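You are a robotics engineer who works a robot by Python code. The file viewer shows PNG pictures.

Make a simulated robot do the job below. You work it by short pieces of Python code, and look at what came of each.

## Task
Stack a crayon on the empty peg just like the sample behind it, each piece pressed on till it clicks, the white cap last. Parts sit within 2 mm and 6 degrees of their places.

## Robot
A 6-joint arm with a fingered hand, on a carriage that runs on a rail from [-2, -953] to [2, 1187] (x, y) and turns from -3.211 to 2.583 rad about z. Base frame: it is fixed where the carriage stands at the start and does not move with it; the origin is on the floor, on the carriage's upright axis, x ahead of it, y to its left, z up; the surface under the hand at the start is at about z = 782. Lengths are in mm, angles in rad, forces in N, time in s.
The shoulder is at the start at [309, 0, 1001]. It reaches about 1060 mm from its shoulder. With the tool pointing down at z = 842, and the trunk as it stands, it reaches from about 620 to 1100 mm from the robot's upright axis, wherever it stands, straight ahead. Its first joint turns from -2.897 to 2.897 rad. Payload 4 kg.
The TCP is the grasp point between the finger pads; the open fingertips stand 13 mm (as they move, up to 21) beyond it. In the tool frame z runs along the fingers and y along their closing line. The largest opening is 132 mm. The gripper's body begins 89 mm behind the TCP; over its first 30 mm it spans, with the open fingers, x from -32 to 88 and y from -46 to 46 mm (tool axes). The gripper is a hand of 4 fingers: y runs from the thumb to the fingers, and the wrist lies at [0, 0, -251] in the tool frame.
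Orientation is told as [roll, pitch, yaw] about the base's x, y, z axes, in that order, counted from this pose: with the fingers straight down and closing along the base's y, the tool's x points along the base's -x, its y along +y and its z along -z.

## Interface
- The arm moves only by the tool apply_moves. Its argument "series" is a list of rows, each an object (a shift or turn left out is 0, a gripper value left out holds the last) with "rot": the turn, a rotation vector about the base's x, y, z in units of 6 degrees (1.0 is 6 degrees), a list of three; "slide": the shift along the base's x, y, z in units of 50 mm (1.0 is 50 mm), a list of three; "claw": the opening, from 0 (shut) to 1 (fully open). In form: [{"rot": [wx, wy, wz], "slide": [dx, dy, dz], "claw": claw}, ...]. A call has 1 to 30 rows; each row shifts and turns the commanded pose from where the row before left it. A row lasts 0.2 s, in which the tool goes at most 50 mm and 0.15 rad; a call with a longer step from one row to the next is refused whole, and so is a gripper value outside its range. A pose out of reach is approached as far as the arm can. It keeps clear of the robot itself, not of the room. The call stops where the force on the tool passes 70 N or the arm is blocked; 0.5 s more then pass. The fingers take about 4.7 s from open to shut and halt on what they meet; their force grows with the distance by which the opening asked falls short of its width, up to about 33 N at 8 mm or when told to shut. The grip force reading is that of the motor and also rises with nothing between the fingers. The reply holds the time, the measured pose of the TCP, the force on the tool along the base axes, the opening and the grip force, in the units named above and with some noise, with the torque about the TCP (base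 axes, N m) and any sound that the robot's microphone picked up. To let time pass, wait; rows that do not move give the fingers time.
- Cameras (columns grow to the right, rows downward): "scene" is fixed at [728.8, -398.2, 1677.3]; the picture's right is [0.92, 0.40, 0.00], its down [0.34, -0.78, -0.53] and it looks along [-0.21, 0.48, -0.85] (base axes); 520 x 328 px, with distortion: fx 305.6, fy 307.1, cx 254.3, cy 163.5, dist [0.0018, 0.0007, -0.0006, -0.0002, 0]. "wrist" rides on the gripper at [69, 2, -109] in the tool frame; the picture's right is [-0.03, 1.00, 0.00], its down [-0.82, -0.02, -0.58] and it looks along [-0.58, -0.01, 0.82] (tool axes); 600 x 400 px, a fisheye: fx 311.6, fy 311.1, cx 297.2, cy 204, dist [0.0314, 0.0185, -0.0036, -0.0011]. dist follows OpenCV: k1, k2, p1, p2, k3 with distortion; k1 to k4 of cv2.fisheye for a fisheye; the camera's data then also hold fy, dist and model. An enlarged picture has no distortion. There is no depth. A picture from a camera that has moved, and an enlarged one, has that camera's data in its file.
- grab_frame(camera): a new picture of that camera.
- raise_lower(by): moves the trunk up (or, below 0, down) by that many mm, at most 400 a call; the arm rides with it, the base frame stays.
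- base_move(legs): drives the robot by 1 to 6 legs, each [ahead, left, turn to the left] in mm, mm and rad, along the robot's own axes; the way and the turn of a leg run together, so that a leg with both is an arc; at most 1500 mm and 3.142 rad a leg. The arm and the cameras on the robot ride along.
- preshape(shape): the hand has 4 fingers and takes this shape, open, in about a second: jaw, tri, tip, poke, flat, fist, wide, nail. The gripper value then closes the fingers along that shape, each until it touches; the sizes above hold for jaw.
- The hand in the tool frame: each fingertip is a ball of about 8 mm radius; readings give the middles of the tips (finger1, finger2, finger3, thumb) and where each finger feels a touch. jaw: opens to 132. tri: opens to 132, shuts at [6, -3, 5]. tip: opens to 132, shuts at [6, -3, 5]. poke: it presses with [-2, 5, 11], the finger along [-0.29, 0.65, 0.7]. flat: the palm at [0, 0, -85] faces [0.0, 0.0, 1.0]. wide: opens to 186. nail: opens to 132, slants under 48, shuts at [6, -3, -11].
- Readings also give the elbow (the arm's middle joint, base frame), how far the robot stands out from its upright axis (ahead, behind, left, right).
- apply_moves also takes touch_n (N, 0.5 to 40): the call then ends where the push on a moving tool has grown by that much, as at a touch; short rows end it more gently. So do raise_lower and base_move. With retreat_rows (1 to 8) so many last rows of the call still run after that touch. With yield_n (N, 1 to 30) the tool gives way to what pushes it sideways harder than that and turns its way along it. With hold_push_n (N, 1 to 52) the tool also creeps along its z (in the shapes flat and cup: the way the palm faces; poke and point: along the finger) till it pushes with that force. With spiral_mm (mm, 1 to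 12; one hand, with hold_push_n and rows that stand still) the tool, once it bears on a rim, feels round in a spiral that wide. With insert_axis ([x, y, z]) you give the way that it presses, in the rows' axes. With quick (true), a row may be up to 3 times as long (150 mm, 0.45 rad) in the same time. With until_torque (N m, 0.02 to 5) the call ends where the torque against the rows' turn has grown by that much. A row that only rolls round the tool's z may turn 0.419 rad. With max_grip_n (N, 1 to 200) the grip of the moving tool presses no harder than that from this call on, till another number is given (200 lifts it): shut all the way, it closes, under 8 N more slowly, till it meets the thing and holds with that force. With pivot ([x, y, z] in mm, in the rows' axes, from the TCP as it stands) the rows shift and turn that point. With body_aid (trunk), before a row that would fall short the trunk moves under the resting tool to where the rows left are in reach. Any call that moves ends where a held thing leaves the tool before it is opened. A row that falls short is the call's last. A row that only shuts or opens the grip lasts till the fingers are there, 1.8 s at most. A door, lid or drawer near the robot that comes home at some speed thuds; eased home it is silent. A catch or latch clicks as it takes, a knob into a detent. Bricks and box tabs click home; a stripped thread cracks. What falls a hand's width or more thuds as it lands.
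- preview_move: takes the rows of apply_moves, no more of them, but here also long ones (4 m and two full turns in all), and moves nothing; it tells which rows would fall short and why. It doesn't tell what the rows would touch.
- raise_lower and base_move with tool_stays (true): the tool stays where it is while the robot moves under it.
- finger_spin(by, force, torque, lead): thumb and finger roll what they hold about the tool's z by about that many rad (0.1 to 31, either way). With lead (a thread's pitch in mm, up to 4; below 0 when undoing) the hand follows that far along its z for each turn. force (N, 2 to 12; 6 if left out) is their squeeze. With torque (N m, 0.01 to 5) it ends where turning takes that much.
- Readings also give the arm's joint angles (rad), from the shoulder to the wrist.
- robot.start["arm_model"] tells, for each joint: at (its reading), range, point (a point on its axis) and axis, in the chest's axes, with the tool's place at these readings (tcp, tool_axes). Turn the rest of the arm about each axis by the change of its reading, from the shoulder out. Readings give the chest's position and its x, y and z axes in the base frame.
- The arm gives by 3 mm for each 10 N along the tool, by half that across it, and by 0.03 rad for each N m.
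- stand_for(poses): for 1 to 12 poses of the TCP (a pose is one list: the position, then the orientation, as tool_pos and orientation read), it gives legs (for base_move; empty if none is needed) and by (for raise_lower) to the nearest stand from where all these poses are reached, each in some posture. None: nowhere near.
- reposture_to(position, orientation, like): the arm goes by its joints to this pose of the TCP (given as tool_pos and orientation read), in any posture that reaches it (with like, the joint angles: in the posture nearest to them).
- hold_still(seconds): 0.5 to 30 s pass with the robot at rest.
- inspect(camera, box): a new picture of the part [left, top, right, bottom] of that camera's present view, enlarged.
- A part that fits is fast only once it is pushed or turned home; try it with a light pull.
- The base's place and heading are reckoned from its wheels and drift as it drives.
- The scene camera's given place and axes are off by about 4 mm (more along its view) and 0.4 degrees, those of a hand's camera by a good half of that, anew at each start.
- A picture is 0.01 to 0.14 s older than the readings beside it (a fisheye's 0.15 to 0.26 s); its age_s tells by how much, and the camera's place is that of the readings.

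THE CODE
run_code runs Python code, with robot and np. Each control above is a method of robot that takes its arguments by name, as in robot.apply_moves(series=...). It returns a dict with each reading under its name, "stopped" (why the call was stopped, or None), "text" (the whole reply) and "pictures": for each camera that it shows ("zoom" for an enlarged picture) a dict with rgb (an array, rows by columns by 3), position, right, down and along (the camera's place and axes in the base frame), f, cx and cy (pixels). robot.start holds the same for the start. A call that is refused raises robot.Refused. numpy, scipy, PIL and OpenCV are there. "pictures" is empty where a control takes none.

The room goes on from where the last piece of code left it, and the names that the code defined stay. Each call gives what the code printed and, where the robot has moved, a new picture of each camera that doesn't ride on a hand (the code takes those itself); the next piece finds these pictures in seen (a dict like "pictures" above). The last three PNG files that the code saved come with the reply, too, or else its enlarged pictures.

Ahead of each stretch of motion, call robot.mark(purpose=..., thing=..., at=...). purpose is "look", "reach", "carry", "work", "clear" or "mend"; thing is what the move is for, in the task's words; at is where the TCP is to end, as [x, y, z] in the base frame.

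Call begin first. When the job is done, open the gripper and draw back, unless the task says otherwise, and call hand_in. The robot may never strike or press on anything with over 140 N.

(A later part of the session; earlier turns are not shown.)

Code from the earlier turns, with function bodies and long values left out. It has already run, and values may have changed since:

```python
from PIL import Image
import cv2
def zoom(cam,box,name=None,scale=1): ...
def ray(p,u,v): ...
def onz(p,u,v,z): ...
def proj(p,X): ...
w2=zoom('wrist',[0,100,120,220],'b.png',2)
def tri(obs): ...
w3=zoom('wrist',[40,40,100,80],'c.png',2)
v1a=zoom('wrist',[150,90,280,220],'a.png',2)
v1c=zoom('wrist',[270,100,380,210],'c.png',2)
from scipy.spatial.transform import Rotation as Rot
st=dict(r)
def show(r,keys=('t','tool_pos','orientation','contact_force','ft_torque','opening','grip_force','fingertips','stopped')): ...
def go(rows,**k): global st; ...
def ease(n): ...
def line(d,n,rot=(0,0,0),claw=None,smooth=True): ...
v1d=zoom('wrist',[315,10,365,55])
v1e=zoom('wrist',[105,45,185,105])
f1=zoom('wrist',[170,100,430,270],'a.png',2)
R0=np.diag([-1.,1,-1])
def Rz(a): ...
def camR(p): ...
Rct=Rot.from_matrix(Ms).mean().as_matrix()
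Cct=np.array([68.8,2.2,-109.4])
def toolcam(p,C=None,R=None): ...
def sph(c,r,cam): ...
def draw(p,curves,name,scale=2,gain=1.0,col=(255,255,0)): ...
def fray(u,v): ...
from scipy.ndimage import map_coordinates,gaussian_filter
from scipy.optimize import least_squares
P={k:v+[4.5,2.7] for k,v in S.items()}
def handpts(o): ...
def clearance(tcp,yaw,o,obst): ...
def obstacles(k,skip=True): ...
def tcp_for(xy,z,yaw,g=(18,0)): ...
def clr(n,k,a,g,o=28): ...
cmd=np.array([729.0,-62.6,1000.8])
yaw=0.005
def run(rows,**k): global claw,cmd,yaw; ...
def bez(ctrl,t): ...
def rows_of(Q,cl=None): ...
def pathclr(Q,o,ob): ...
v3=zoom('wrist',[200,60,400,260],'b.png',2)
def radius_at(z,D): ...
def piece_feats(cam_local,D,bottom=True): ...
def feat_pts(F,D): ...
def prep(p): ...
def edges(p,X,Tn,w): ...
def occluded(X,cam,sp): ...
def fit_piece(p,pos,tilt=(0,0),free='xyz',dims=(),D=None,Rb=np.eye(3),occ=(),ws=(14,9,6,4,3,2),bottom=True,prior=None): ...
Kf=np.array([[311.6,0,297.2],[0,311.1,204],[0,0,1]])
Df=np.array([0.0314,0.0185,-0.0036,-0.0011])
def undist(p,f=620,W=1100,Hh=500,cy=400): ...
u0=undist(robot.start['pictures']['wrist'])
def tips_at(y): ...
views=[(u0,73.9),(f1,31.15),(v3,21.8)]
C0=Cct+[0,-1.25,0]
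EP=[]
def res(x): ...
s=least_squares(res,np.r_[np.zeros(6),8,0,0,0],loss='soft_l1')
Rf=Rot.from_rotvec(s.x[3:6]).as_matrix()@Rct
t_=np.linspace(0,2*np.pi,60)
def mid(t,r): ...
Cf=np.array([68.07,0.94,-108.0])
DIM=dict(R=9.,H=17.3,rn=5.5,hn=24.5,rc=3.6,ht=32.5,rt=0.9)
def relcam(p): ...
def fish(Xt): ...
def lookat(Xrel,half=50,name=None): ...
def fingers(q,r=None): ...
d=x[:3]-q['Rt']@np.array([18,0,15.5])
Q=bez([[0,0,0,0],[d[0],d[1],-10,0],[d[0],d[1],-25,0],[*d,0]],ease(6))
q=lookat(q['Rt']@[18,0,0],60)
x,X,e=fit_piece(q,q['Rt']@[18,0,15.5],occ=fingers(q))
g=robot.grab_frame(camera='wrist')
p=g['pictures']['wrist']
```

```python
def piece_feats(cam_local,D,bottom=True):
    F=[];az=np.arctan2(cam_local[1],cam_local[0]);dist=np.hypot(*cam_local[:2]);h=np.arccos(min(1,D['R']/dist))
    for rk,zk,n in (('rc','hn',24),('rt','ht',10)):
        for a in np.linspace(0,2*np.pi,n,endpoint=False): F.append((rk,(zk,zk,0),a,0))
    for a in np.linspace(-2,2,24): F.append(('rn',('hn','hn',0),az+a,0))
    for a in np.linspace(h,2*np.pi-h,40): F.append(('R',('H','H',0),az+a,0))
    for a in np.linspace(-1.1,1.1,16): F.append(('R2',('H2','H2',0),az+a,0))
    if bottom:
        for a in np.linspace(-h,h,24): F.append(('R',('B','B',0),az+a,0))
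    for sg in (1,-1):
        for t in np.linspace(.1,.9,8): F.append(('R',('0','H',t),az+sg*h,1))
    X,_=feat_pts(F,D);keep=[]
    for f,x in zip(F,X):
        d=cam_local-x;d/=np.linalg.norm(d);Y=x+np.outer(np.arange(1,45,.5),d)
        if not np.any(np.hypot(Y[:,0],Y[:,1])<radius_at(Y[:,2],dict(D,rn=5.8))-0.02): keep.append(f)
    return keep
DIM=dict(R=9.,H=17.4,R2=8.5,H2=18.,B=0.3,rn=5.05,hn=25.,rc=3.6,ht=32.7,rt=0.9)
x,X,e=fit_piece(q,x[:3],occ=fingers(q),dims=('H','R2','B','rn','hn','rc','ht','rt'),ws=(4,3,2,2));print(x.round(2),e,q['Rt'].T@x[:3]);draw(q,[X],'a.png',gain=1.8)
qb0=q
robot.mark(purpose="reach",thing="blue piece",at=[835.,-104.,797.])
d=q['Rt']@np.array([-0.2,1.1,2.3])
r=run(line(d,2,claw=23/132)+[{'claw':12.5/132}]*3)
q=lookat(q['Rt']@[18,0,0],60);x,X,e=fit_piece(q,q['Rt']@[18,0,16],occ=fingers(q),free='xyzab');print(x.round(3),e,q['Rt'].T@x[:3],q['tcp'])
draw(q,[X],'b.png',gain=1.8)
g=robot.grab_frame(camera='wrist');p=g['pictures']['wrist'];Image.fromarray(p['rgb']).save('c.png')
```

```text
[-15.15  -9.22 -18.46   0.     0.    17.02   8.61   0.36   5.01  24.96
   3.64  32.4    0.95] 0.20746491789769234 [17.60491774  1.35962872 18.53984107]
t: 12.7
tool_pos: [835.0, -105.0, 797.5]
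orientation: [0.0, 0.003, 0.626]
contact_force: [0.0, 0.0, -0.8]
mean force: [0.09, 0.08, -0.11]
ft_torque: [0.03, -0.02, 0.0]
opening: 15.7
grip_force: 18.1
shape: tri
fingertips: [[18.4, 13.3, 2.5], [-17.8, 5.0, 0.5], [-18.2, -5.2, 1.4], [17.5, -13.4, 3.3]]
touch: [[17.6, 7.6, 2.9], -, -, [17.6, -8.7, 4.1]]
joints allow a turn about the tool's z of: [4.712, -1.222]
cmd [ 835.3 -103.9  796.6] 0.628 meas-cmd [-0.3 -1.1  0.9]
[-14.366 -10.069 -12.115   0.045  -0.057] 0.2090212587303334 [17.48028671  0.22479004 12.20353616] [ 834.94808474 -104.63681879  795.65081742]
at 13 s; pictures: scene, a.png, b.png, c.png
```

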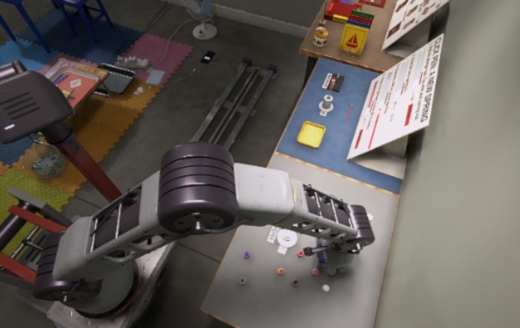

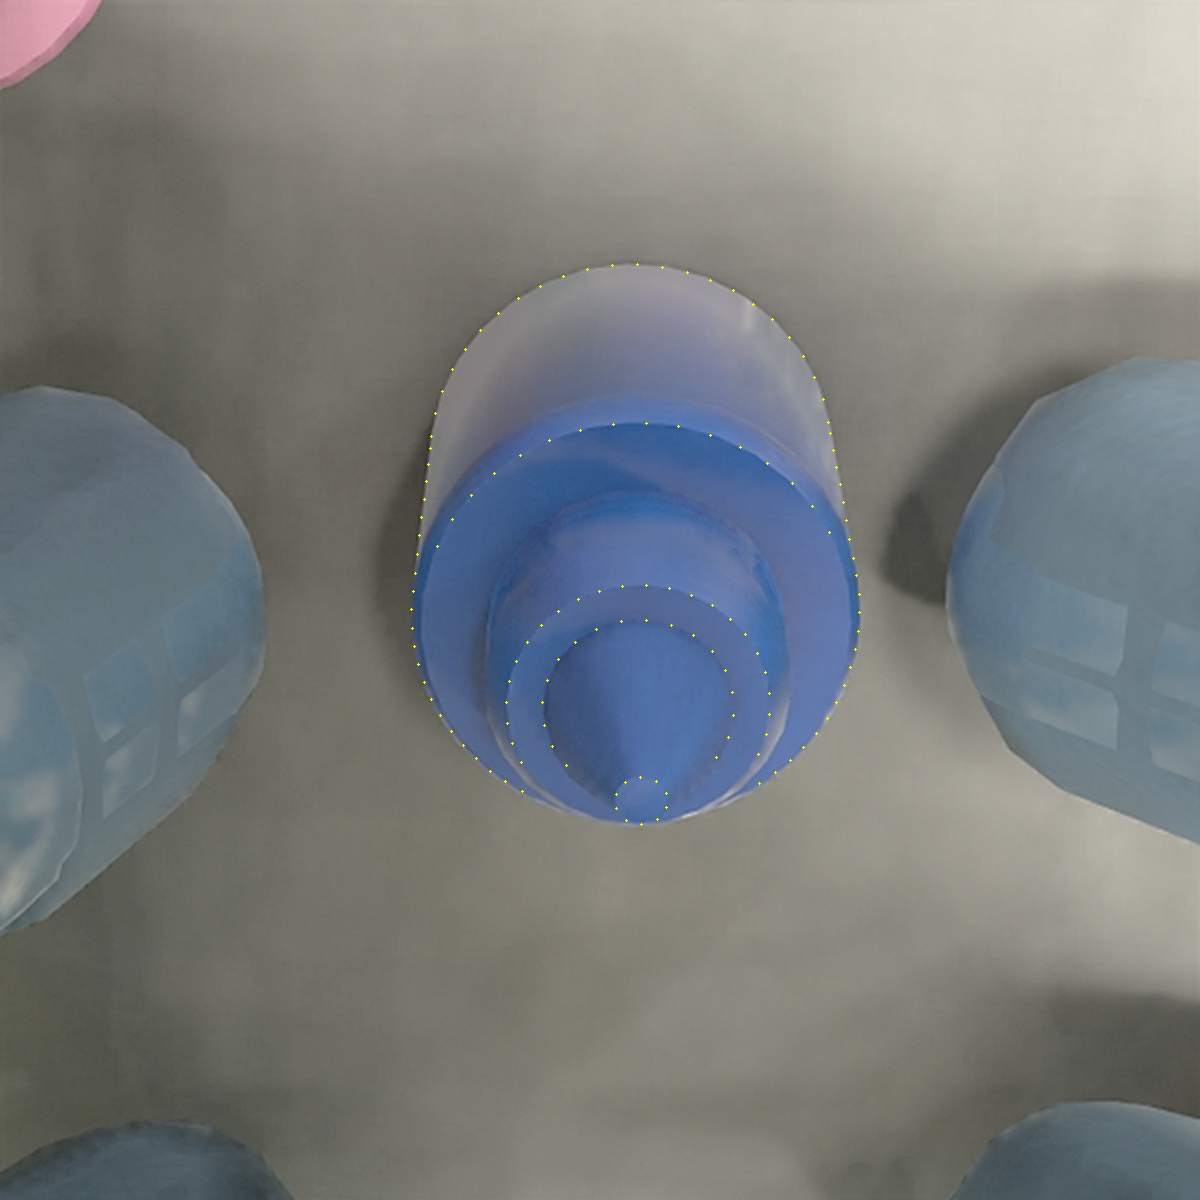

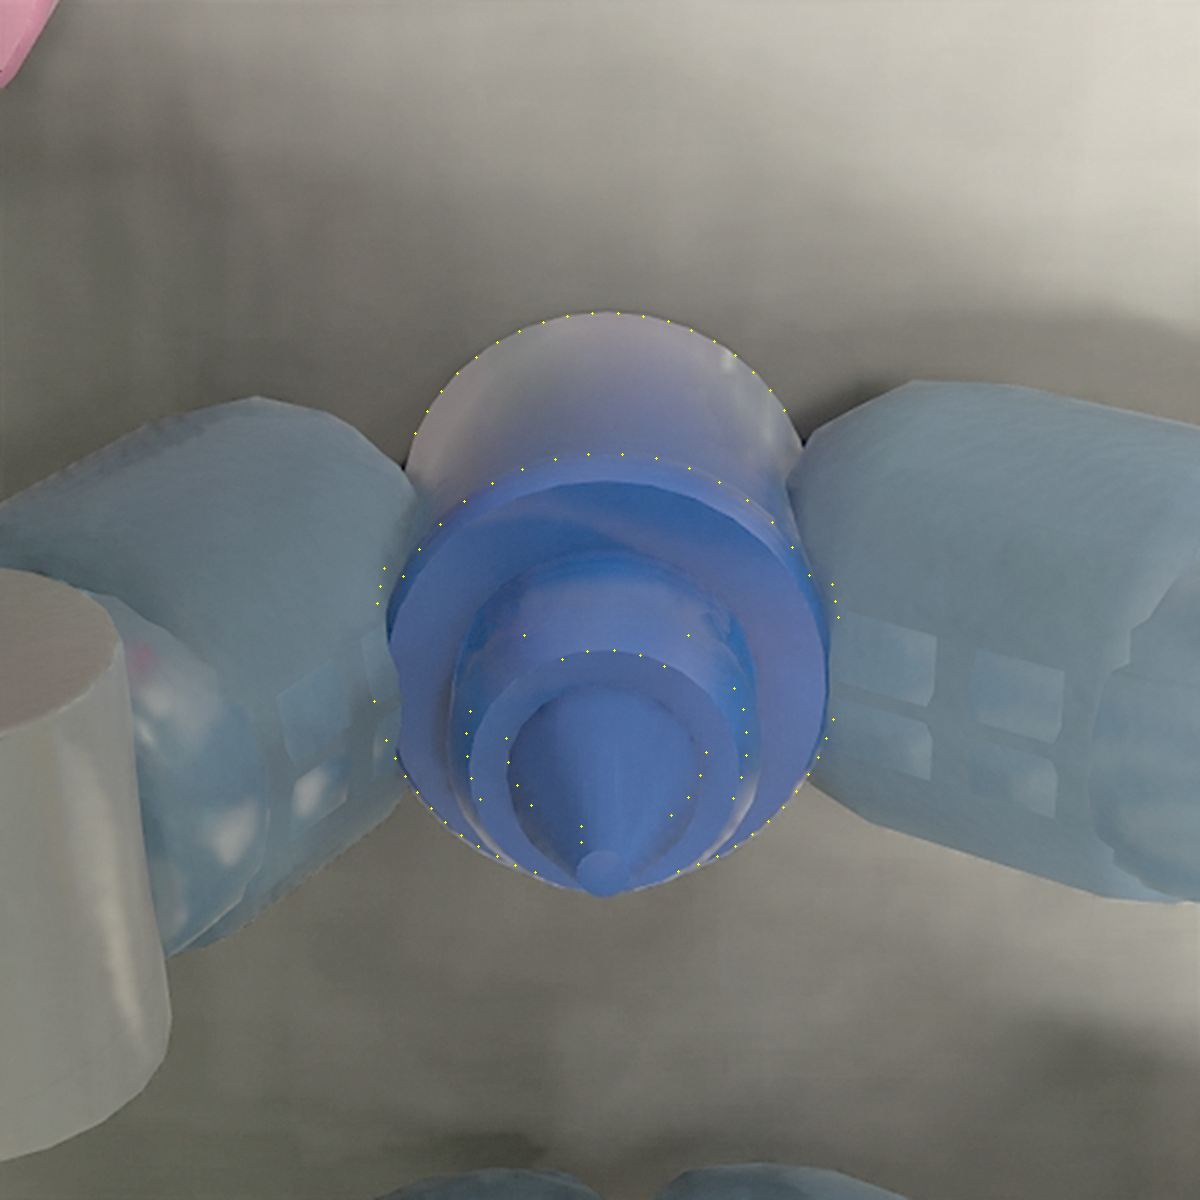

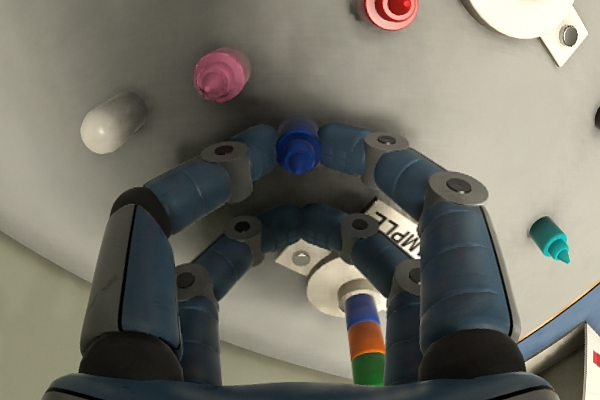

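```python
DIM=dict(R=9.,H=17.05,R2=8.6,H2=18.,B=0.35,rn=5.02,hn=24.97,rc=3.63,ht=32.4,rt=0.95)
def score(p,x,occ=(),bottom=True):
    R=Rot.from_rotvec([x[3],x[4],0]).as_matrix();F=piece_feats(R.T@(p['position']-x[:3]),DIM,bottom);X,Tn=feat_pts(F,DIM);X=X@R.T+x[:3]
    e,n,wt=edges(p,X,Tn@R.T,3);d=((proj(p,X)-e)*n).sum(1);v=~occluded(X,p['position'],occ)
    return float((np.exp(-.5*(d/.5)**2)*(wt>0))[v].mean())
def fit_multi(p,pos,free='xyz',occ=(),bottom=True,n=10,spread=(.8,.8,1.5),seed=0,prior=None):
    rng=np.random.default_rng(seed);out=[];x0=np.r_[pos,0,0]
    for i in range(n):
        if i>=n//2: x0=max(out,key=lambda o:o[0])[1]
        m=np.array([c in free for c in 'xyzab']);s=x0+(i>0)*m*rng.normal(size=5)*np.r_[spread,.025,.025]*(1 if i<n//2 else .5)
        try: x,X,e=fit_piece(p,s[:3],s[3:5],free=free,occ=occ,bottom=bottom,ws=(22,14,9,6,4,3,2) if i<n//2 else (9,6,4,3,2),prior=prior)
        except Exception as ex: continue
        out.append((score(p,x,occ,bottom),x,X))
    sc,x,X=max(out,key=lambda o:o[0]);return x,X,round(sc,2)
import time;t0=time.time()
x,X,e=fit_multi(q,q['Rt']@[17.3,0,14],free='xyzab',occ=fingers(q));print(x.round(3),e,q['Rt'].T@x[:3],time.time()-t0)
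draw(q,[X],'b.png',gain=1.8)
print(fit_multi(qb0,qb0['Rt']@[17.6,1.3,18.5],free='xyzab')[::2])
qq=relcam(v3);print(fit_multi(qq,[-14.5,-11.7,-61.5])[::2])
```

```text
[-1.3896e+01 -9.7310e+00 -1.4541e+01  6.0000e-03  6.0000e-03] 0.7 [16.88898731  0.22011384 14.62702692] 0.8885104656219482
(array([-1.51577065e+01, -9.21020480e+00, -1.84766055e+01,  6.03832025e-04,
        3.24106848e-04]), 0.82)
(array([-14.48191664, -11.79119894, -61.37209408,   0.        ,
         0.        ]), 0.78)
at 13 s; pictures: b.png
```

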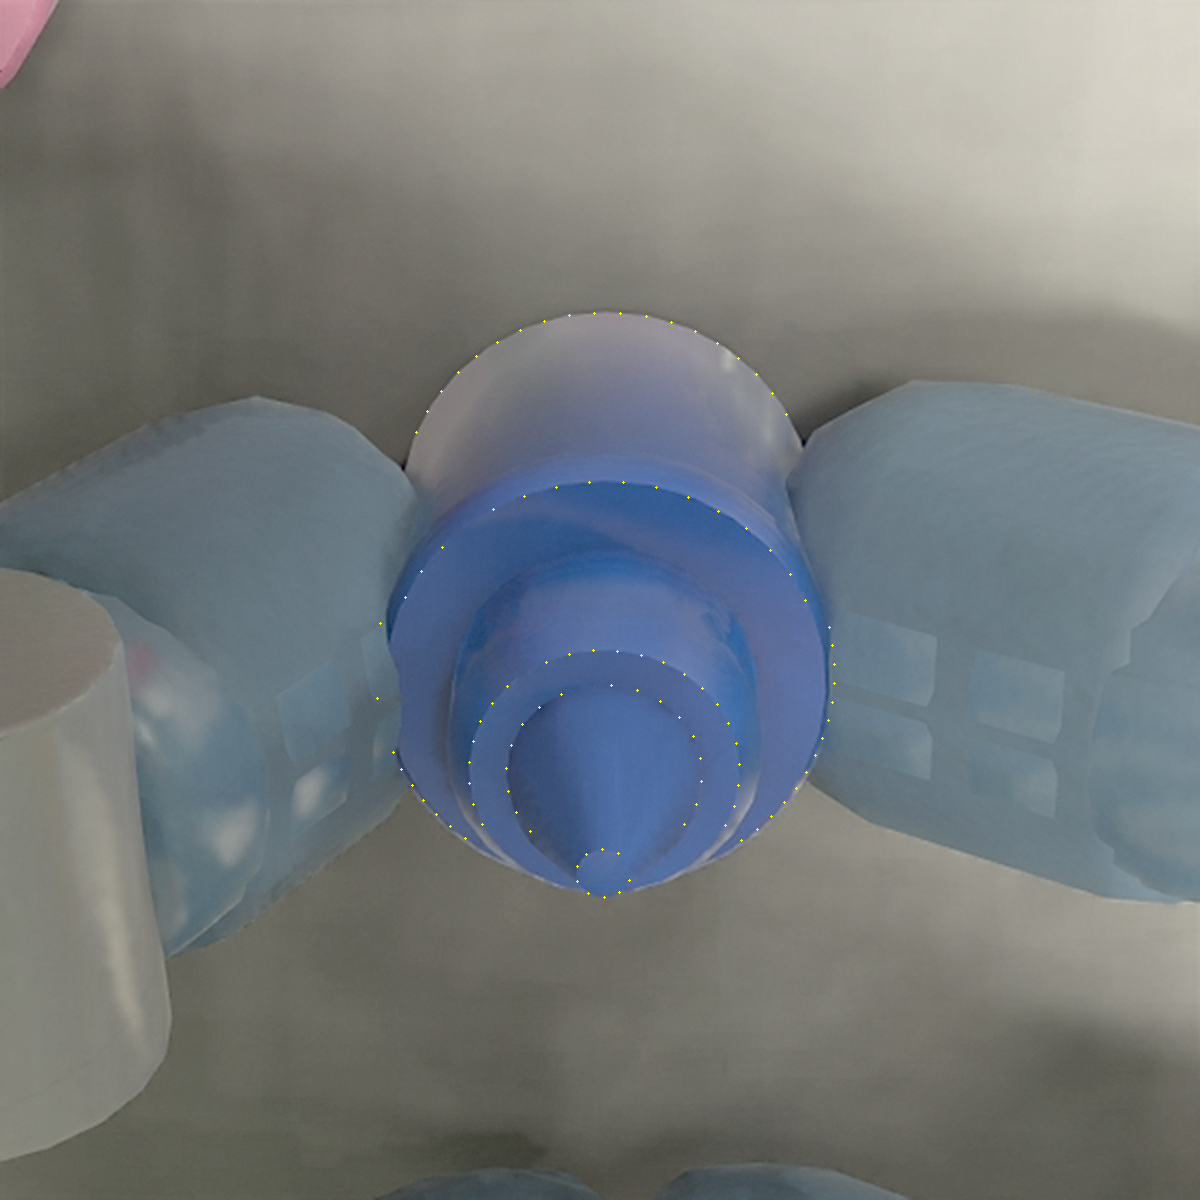

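```python
np.set_printoptions(suppress=True,precision=3)
def fit_circles(p,c,circ,free='xy',ws=(10,6,4,3,2),occ=(),freec=(),hide=None):
    "coaxial level circles: (r,z,half arc about the camera's side)"
    circ=np.array(circ,float);x=np.r_[c,[circ[i,j] for i,j in freec]].astype(float);idx=[i for i,k in enumerate('xyz') if k in free]+list(range(3,len(x)))
    az=np.arctan2(*(p['position']-c)[1::-1])
    def model(x):
        cc=circ.copy();X=[];T=[]
        for (i,j),v in zip(freec,x[3:]): cc[i,j]=v
        for r_,z_,h in cc:
            a=az+np.linspace(-h,h,int(16*h)+4);X.append(np.c_[r_*np.cos(a),r_*np.sin(a),0*a+z_]+x[:3]);T.append(np.c_[-np.sin(a),np.cos(a),0*a])
        return np.vstack(X),np.vstack(T)
    for w in ws:
        X,T=model(x);e,n,wt=edges(p,X,T,w)
        if len(occ): wt=wt*~occluded(X,p['position'],occ)
        def res(y):
            z=x.copy();z[idx]=y;return ((proj(p,model(z)[0])-e)*n).sum(1)*wt
        s=least_squares(res,x[idx],loss='cauchy' if w<7 else 'soft_l1',f_scale=max(.5,w/5));x[idx]=s.x
    return x,model(x)[0][wt>0],round(float(np.median(np.abs(s.fun[wt>0]))),2)
def world(p):
    q=relcam(p);q['position']=q['position']+q['tcp'];return q
W2=world(w2);c=onz(W2,365/2,527/2,807);print(c)
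x,X,e=fit_circles(W2,c-[0,0,25],[(30,10,3.1),(12,18,3.1),(12,10,1.4),(5,25,1.5),(6,18,1.4),(30,0,.9)],freec=[(0,0),(0,1),(1,0),(1,1),(3,1)],ws=(5,3,2,2));print(x,e);draw(W2,[X],'c.png')
P['peg']=np.array([706.6,-89.3])
print([(a,clearance(tcp_for(P['peg'],813,np.radians(a)),np.radians(a),30,{k:v for k,v in obstacles(0).items() if k!='stack'})) for a in range(0,50,6)])
```

```text
[705.545 -88.102 807.   ]
[706.507 -89.002 782.     29.765   7.479  11.606  17.456  24.868] 0.02
[(0, (2.0, 'red_t')), (6, (1.0, 'red_t')), (12, (0.0, 'red_t')), (18, (1.0, 'red_t')), (24, (4.0, 'red_t')), (30, (7.0, 'red_t')), (36, (8.0, 'base')), (42, (8.0, 'base')), (48, (8.0, 'base'))]
at 13 s; pictures: c.png
```

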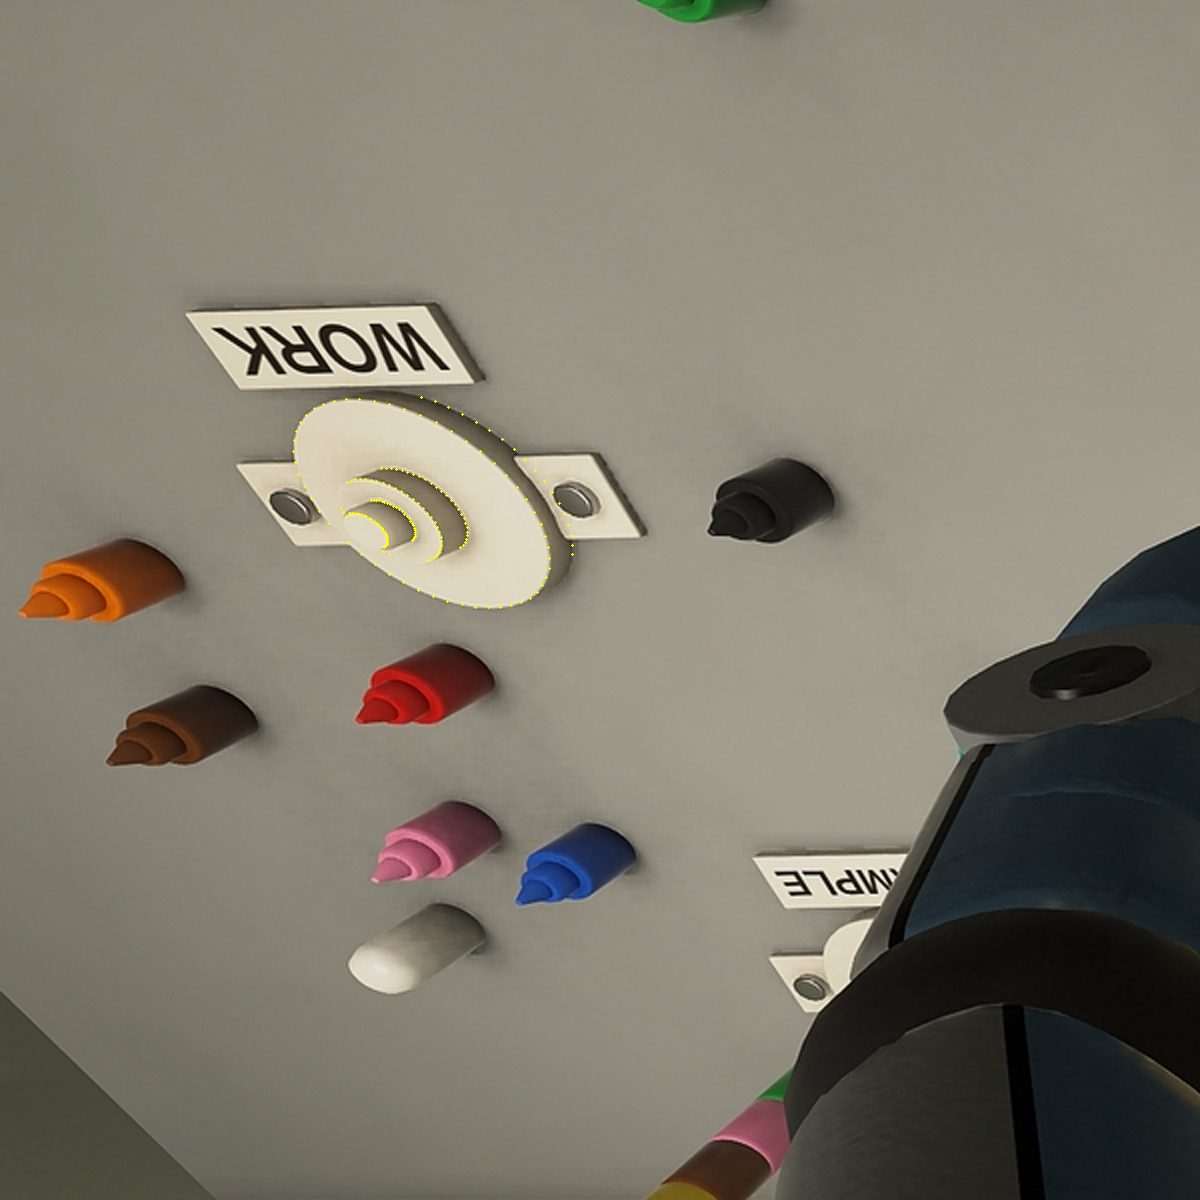

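```python
ZT=781.8
def arc(T,ya,n,up0=45,up1=45,via=None,yawwin=(.15,.85)):
    a=cmd.copy();T=np.array(T,float)
    ctrl=[a,a+[0,0,up0*.7],a+[0,0,up0*1.3]]+([] if via is None else list(via))+[T+[0,0,up1*1.3],T+[0,0,up1*.7],T]
    tt=np.linspace(0,1,400);B=bez(ctrl,tt);L=np.r_[0,np.cumsum(np.linalg.norm(np.diff(B,axis=0),axis=1))];s=ease(n)
    Q=bez(ctrl,np.interp(s*L[-1],L,tt));u=np.clip((np.linspace(0,1,n+1)-yawwin[0])/(yawwin[1]-yawwin[0]),0,1);u=.5*u+.5*u*u*(3-2*u)
    return np.c_[Q,yaw+(ya-yaw)*u]
ya=np.radians(39);T=tcp_for(P['peg'],ZT+25+12+14.6,ya,(16.9,.2))
Q=arc(T,ya,11,60,25);ob=obstacles(0);ob.pop('stack');print(Q.round(1),pathclr(Q,16,ob))
assert pathclr(Q,16,ob)[0]>8
robot.mark(purpose="carry",thing="blue piece",at=[float(T[0]),float(T[1]),ZT+18+14.6])
r=run(rows_of(Q))
q=lookat(Rz(yaw)@R0@[18,0,0],60);xh,X,e=fit_multi(q,q['Rt']@[17,0,14.6],free='xyzab',occ=fingers(q));print('held',xh,e,q['Rt'].T@xh[:3]);draw(q,[X],'a.png',gain=1.5)
q2=lookat(Rz(yaw)@R0@[18,0,40],95)
def heldocc(xh): return [np.r_[xh[:3]+[0,0,z],10.5] for z in (3,8,14,22)]
xp,X,e=fit_circles(q2,np.r_[P['peg'],ZT]-q2['tcp'],[(29.8,7.6,1.5),(11.7,17.7,1.3),(12,8,1.3)],free='xyz',occ=fingers(q2)+heldocc(xh));print('peg',xp,e,xp+q2['tcp']);draw(q2,[X],'b.png')
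```

```text
[[ 835.3 -103.9  796.6    0.6]
 [ 835.3 -103.9  800.6    0.6]
 [ 834.9 -103.8  811.5    0.6]
 [ 831.6 -103.1  827.4    0.6]
 [ 820.4 -100.6  843.6    0.6]
 [ 801.2  -96.5  854.2    0.7]
 [ 779.   -91.7  858.7    0.7]
 [ 757.1  -86.9  858.8    0.7]
 [ 737.9  -82.7  855.     0.7]
 [ 724.1  -79.7  847.2    0.7]
 [ 720.   -78.8  837.4    0.7]
 [ 719.9  -78.8  833.4    0.7]] (11.0, 'pink', np.float64(0.0))
t: 15.4
tool_pos: [718.9, -81.4, 833.2]
orientation: [0.005, -0.001, 0.68]
contact_force: [0.6, -0.2, 0.2]
ft_torque: [0.02, -0.01, 0.01]
opening: 15.1
grip_force: 9.8
shape: tri
fingertips: [[18.5, 13.8, 4.1], [-18.0, 7.2, 0.8], [-18.2, -5.2, 1.4], [18.0, -13.7, 4.4]]
touch: [[17.0, 7.3, 4.8], -, -, [17.4, -8.0, 3.5]]
joints allow a turn about the tool's z of: [4.538, -1.396]
cmd [719.9 -78.8 833.4] 0.681 meas-cmd [-1.  -2.6 -0.2]
held [-13.34  -10.596 -15.418  -0.015   0.059] 0.79 [17.021  0.035 15.436]
peg [-13.885  -7.934 -51.398] 0.22 [705.811 -88.186 780.424]
at 15 s; pictures: scene, a.png, b.png
```

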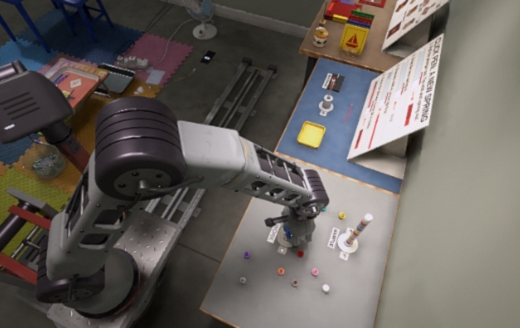

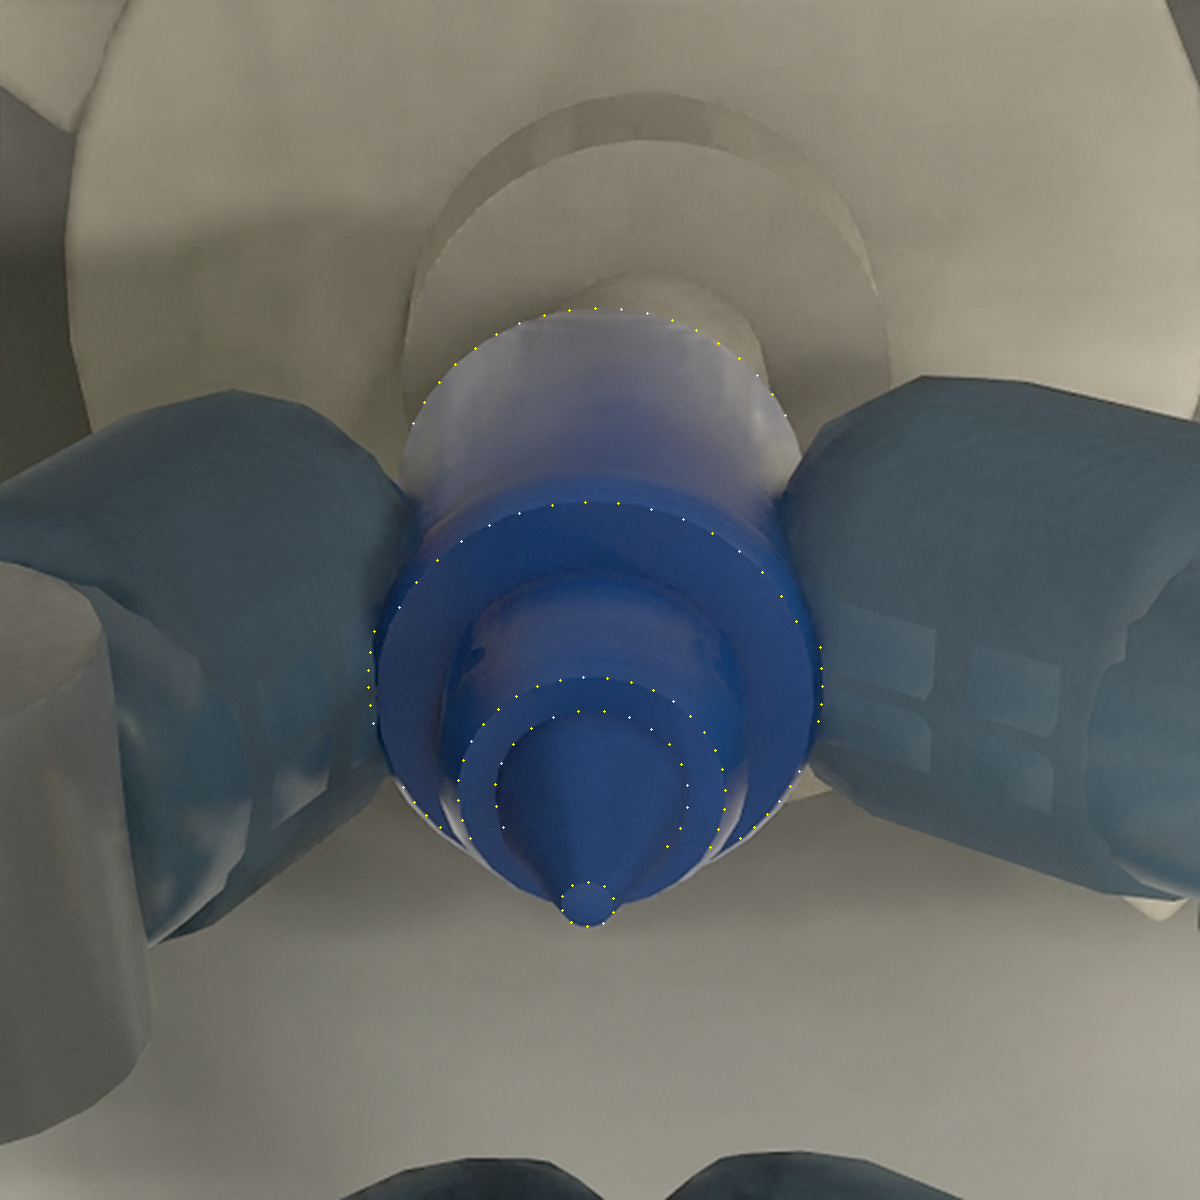

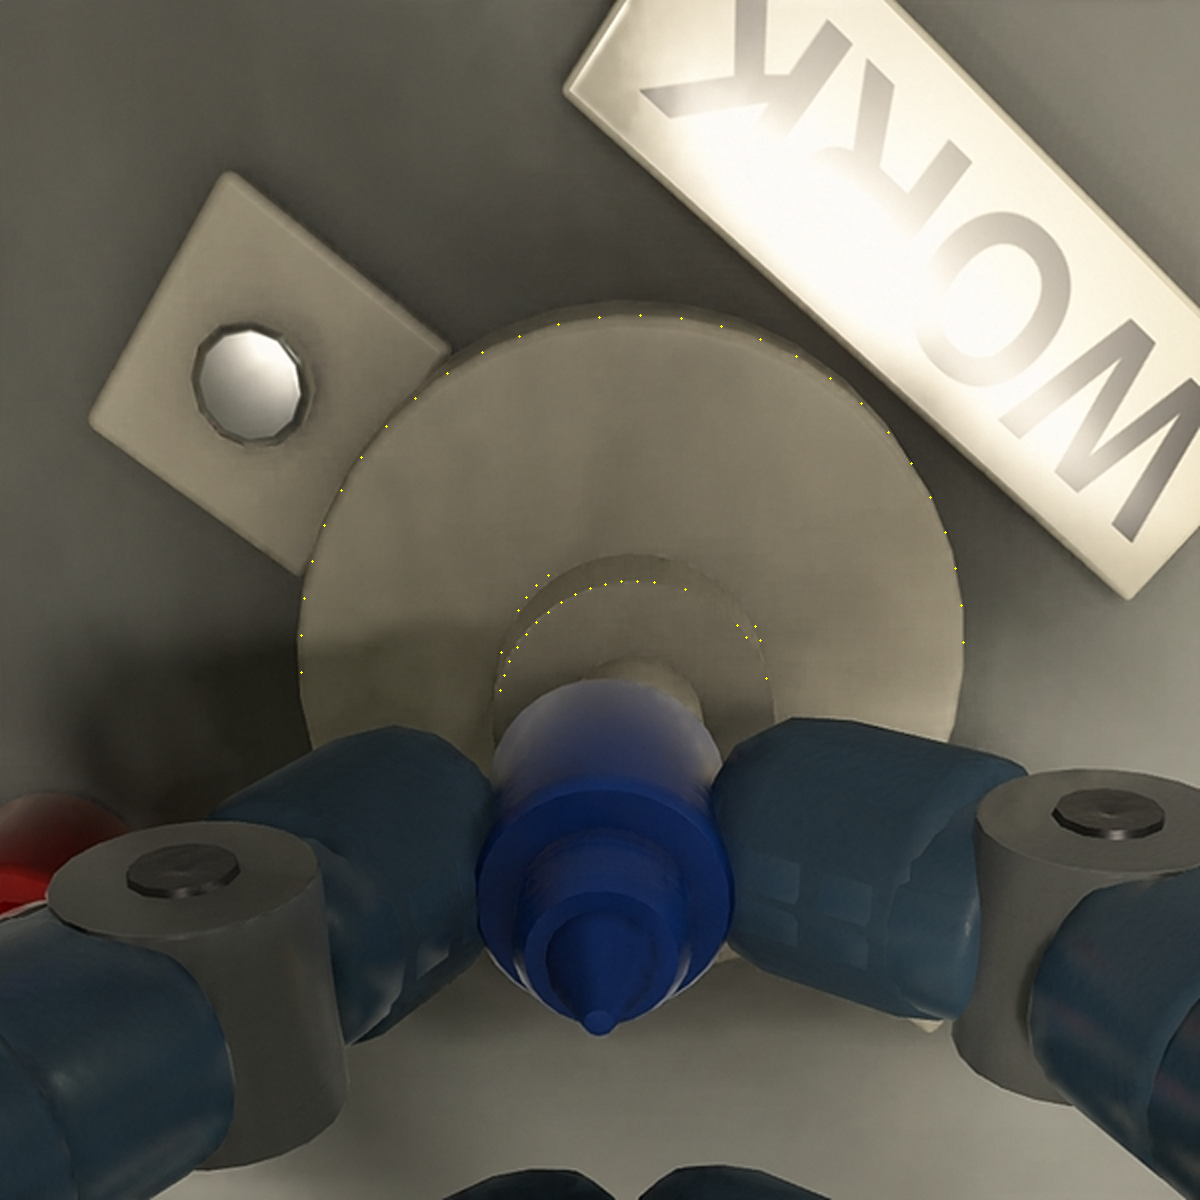

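```python
def measure_base(xh,guess):
    q2=lookat(Rz(yaw)@R0@[18,0,30],100)
    xp,X,e=fit_circles(q2,guess,[(29.8,7.6,1.5),(11.7,17.7,1.3),(12,8,1.3)],free='xyz',occ=fingers(q2)+heldocc(xh),ws=(14,10,6,4,3,2));draw(q2,[X],'b.png');print('peg',xp,e,xp+q2['tcp']);return xp,e
def measure_held(g,name='a.png'):
    q=lookat(Rz(yaw)@R0@[g[0],0,0],60);xh,X,e=fit_multi(q,q['Rt']@g,free='xyzab',occ=fingers(q),n=8);print('held',xh,e,q['Rt'].T@xh[:3]);draw(q,[X],name,gain=1.5);return xh,e,q
d=np.r_[xp[:2]-xh[:2],-8.5]
r=run(rows_of(bez([[0,0,0,0],[d[0],d[1],-3,0],[*d,0]],ease(3))))
xh,e,q=measure_held([17,0,15.4]);xp,e2=measure_base(xh,xp-d)
d=xp[:2]-xh[:2];gap=xh[2]-(xp[2]+18);print('err',d,'to seat',gap)
if e>.5 and e2<.5 and np.hypot(*d)<1.5 and np.hypot(*xh[3:])<.14:
    robot.mark(purpose="work",thing="blue piece",at=[float(cmd[0]+d[0]),float(cmd[1]+d[1]),float(cmd[2]-gap)])
    r=run(line([d[0],d[1],-1],1)+line([0,0,-(gap-1+3)],5,smooth=False),touch_n=12)
    xh,e,q=measure_held([17,0,14],'c.png');xp,e2=measure_base(xh,xp+[-d[0],-d[1],gap]);print('err',xp[:2]-xh[:2],'to seat',xh[2]-(xp[2]+18))
```

```text
t: 16.8
tool_pos: [719.9, -76.4, 825.3]
orientation: [0.005, -0.001, 0.68]
contact_force: [-0.1, 0.5, -1.0]
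ft_torque: [-0.03, 0.01, 0.0]
opening: 15.1
grip_force: 10.2
shape: tri
fingertips: [[18.5, 13.8, 4.1], [-18.0, 7.2, 0.8], [-18.2, -5.2, 1.4], [18.0, -13.7, 4.4]]
touch: [[17.6, 8.0, 3.6], -, -, [17.8, -8.6, 4.0]]
joints allow a turn about the tool's z of: [4.538, -1.396]
cmd [719.3 -76.2 824.9] 0.681 meas-cmd [ 0.6 -0.2  0.4]
held [-13.309 -10.614 -15.457  -0.013   0.058] 0.79 [17.021  0.03  15.46 ]
peg [-13.533 -11.918 -43.572] 0.18 [706.396 -89.029 781.109]
err [-0.223 -1.304] to seat 10.114159414107807
t: 18.3
tool_pos: [719.4, -77.9, 813.3]
orientation: [0.005, -0.001, 0.68]
contact_force: [-0.6, 1.0, 5.4]
ft_torque: [-0.06, 0.06, -0.02]
opening: 15.2
grip_force: 10.7
shape: tri
fingertips: [[18.5, 13.8, 4.1], [-18.0, 7.2, 0.8], [-18.2, -5.2, 1.4], [18.0, -13.7, 4.4]]
touch: [[17.9, 8.3, 3.5], -, -, [18.5, -8.2, 2.9]]
joints allow a turn about the tool's z of: [4.538, -1.396]
heard: snap
cmd [719.1 -77.5 811.8] 0.681 meas-cmd [ 0.3 -0.4  1.5]
held [-12.744 -10.185 -14.609   0.      0.003] 0.81 [16.297  0.003 14.628]
peg [-12.832 -10.083 -33.518] 0.17 [705.897 -88.583 780.69 ]
err [-0.088  0.103] to seat 0.9094761988463933
at 18 s; pictures: scene, a.png, c.png, b.png
```

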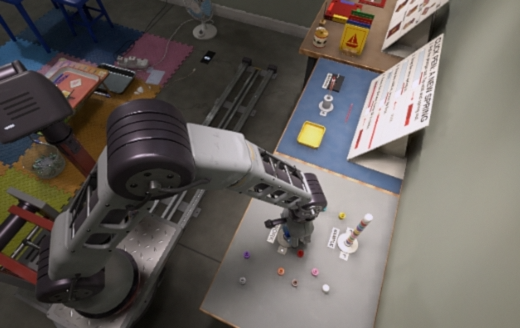

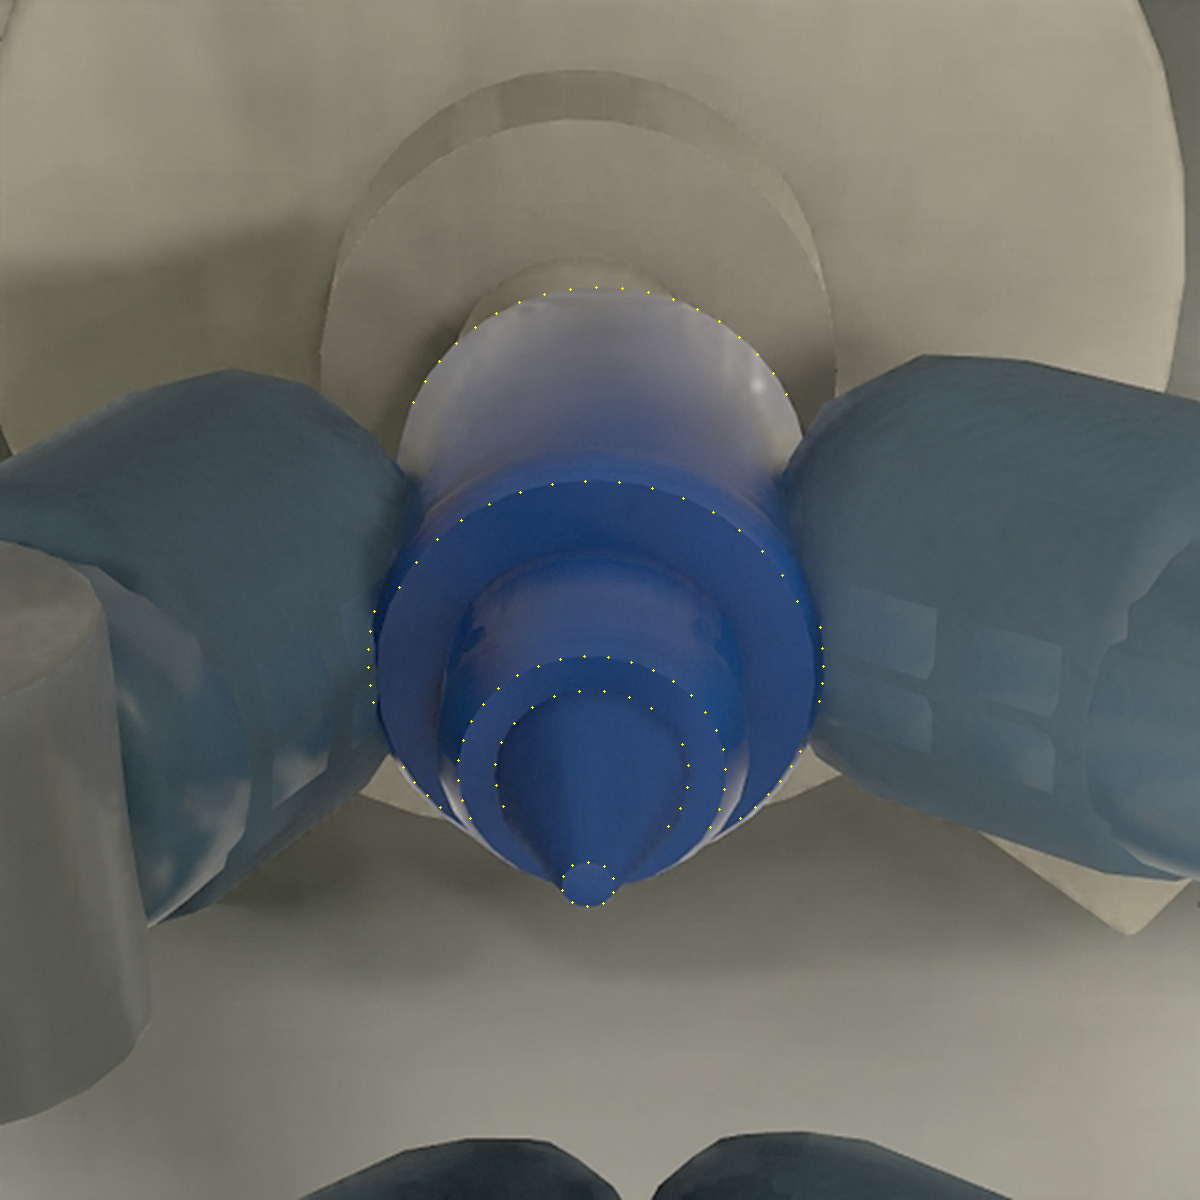

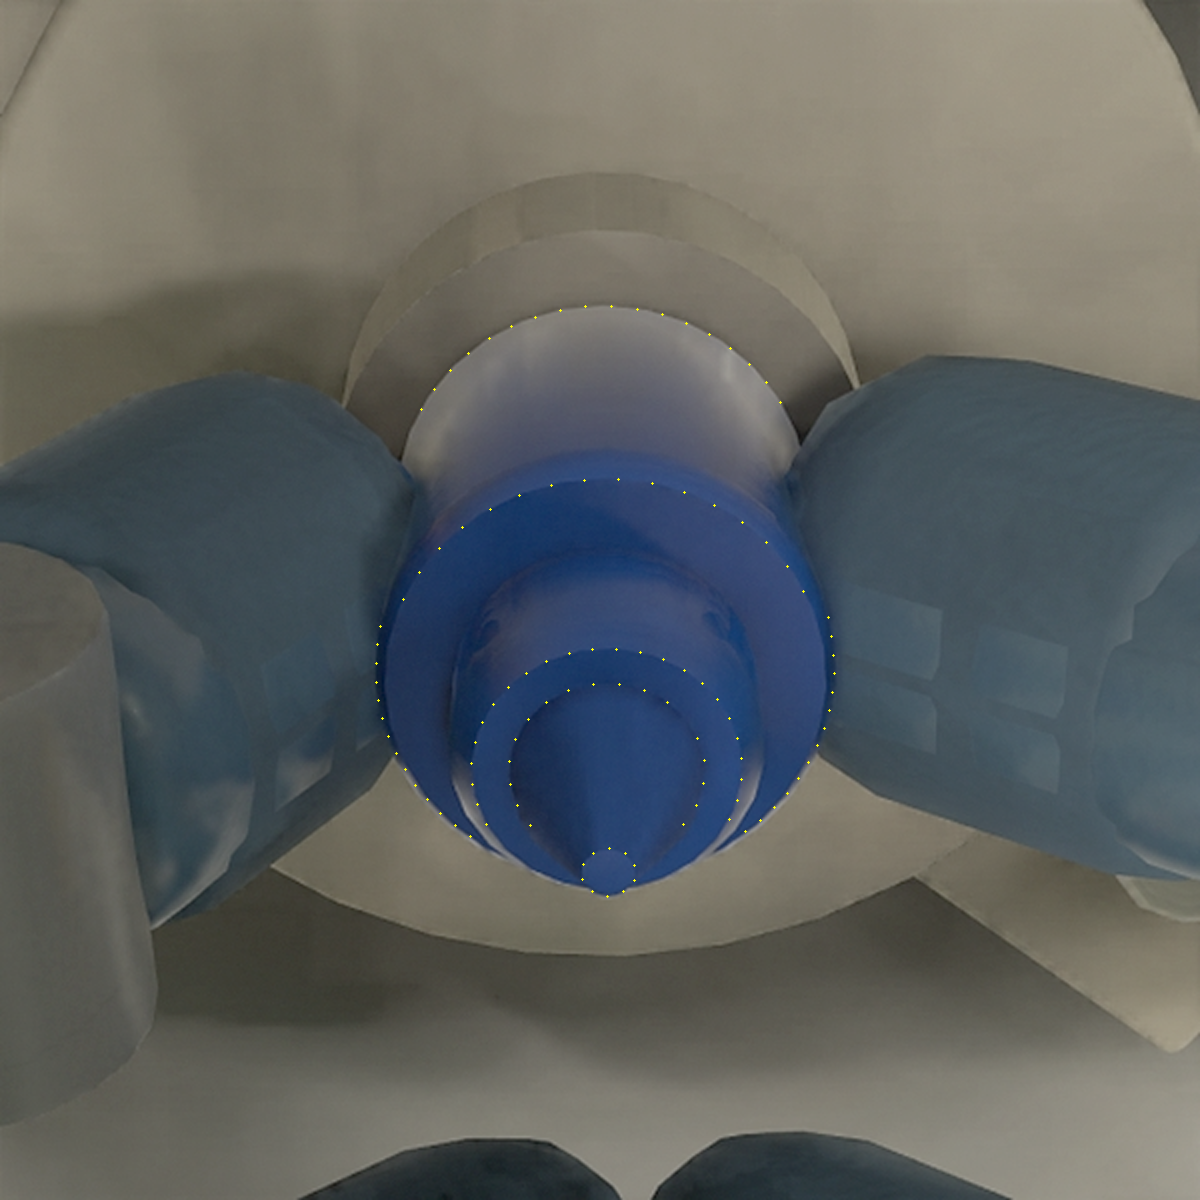

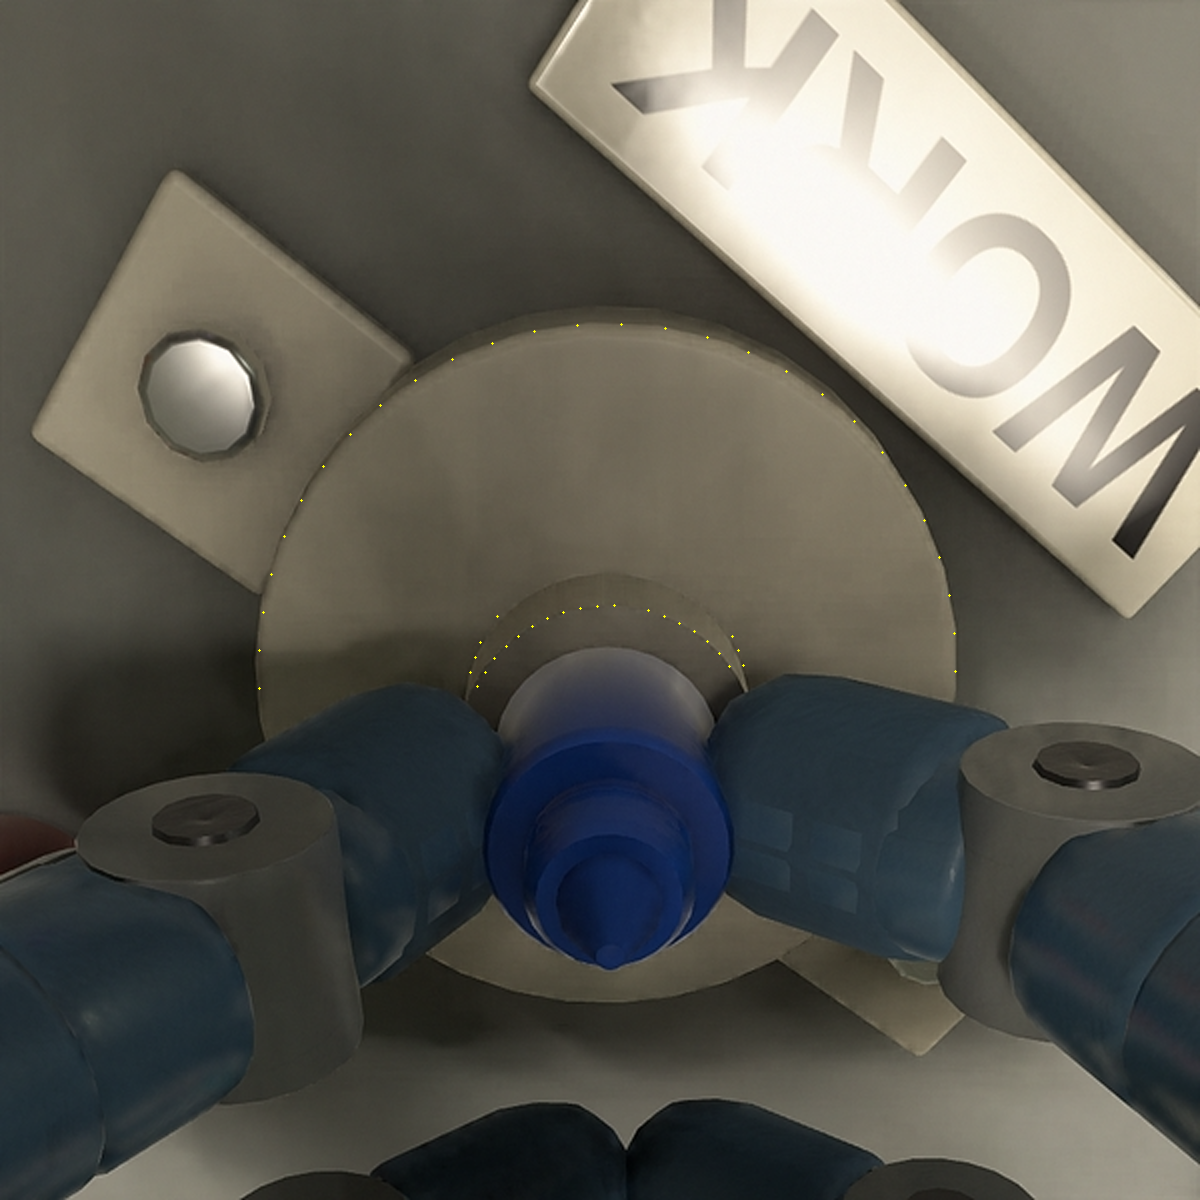

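```python
robot.mark(purpose="work",thing="blue piece",at=[float(cmd[0]),float(cmd[1]),float(cmd[2]+3.2)])
r=run(line([0,0,3.2],1)+[{},{}])
xh,e,q=measure_held([16.3,0,15.5],'c.png');xp,e2=measure_base(xh,xp+[0,0,-1]);print('err',xp[:2]-xh[:2],'to seat',xh[2]-(xp[2]+18))
# refresh the places of the loose pieces with the fitted mount
for n,z in dict(orange=v1a,pink=v1a,red=v1a,brown=v1a,blue=v1a,teal=v1c,yellow=v1c,black=v1c,green=v1d,purple=v1e,gray=v1e).items():
    Wz=world(z);x,X,e=fit_piece(Wz,np.r_[P[n],781.5],free='xy',ws=(8,5,3,2,1.5));print(n,x[:2],x[:2]-P[n],round(e,2))
print(fit_circles(world(v1a),np.r_[P['peg'],781.5],[(29.8,7.6,3.1),(11.7,17.7,1.3),(12,8,1.3)],ws=(6,4,3,2))[::2])
```

```text
t: 19.0
tool_pos: [719.5, -78.5, 815.0]
orientation: [0.005, -0.001, 0.68]
contact_force: [3.2, 1.2, 0.6]
mean force: [2.39, 1.5, 0.1]
ft_torque: [0.01, 0.0, 0.0]
opening: 15.1
grip_force: 10.1
shape: tri
fingertips: [[18.5, 13.8, 4.1], [-18.0, 7.2, 0.8], [-18.2, -5.2, 1.4], [18.0, -13.7, 4.4]]
touch: [[18.4, 8.2, 4.2], -, -, [18.2, -9.9, 4.0]]
joints allow a turn about the tool's z of: [4.538, -1.396]
cmd [719.1 -77.5 815. ] 0.681 meas-cmd [ 0.4 -1.   0. ]
held [-12.271  -9.991 -15.494   0.001   0.001] 0.77 [15.82  -0.148 15.497]
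peg [-12.49  -10.018 -33.824] 0.2 [706.753 -87.902 783.047]
err [-0.219 -0.028] to seat 0.3307678263806295
orange [ 724.53  -189.171] [-0.078 -0.621] 0.04
pink [ 811.98  -152.938] [ 0.005 -0.679] 0.19
red [ 758.736 -120.201] [-0.089 -0.152] 0.23
brown [ 770.266 -201.592] [-0.104 -0.833] 0.2
blue [ 821.203 -114.636] [ 0.141 -0.35 ] 0.25
teal [778.737  42.845] [-0.089 -0.167] 0.18
yellow [838.633  39.707] [-0.128 -0.281] 0.02
black [706.793  11.168] [ 0.018 -0.021] 0.14
green [583.135  60.921] [-0.517  0.638] 0.12
purple [ 617.822 -184.153] [-0.269 -0.534] 0.01
gray [ 636.57  -253.429] [-0.155 -0.552] 0.25
(array([706.496, -88.706, 781.5  ]), 0.25)
at 19 s; pictures: scene, c.png, b.png
```

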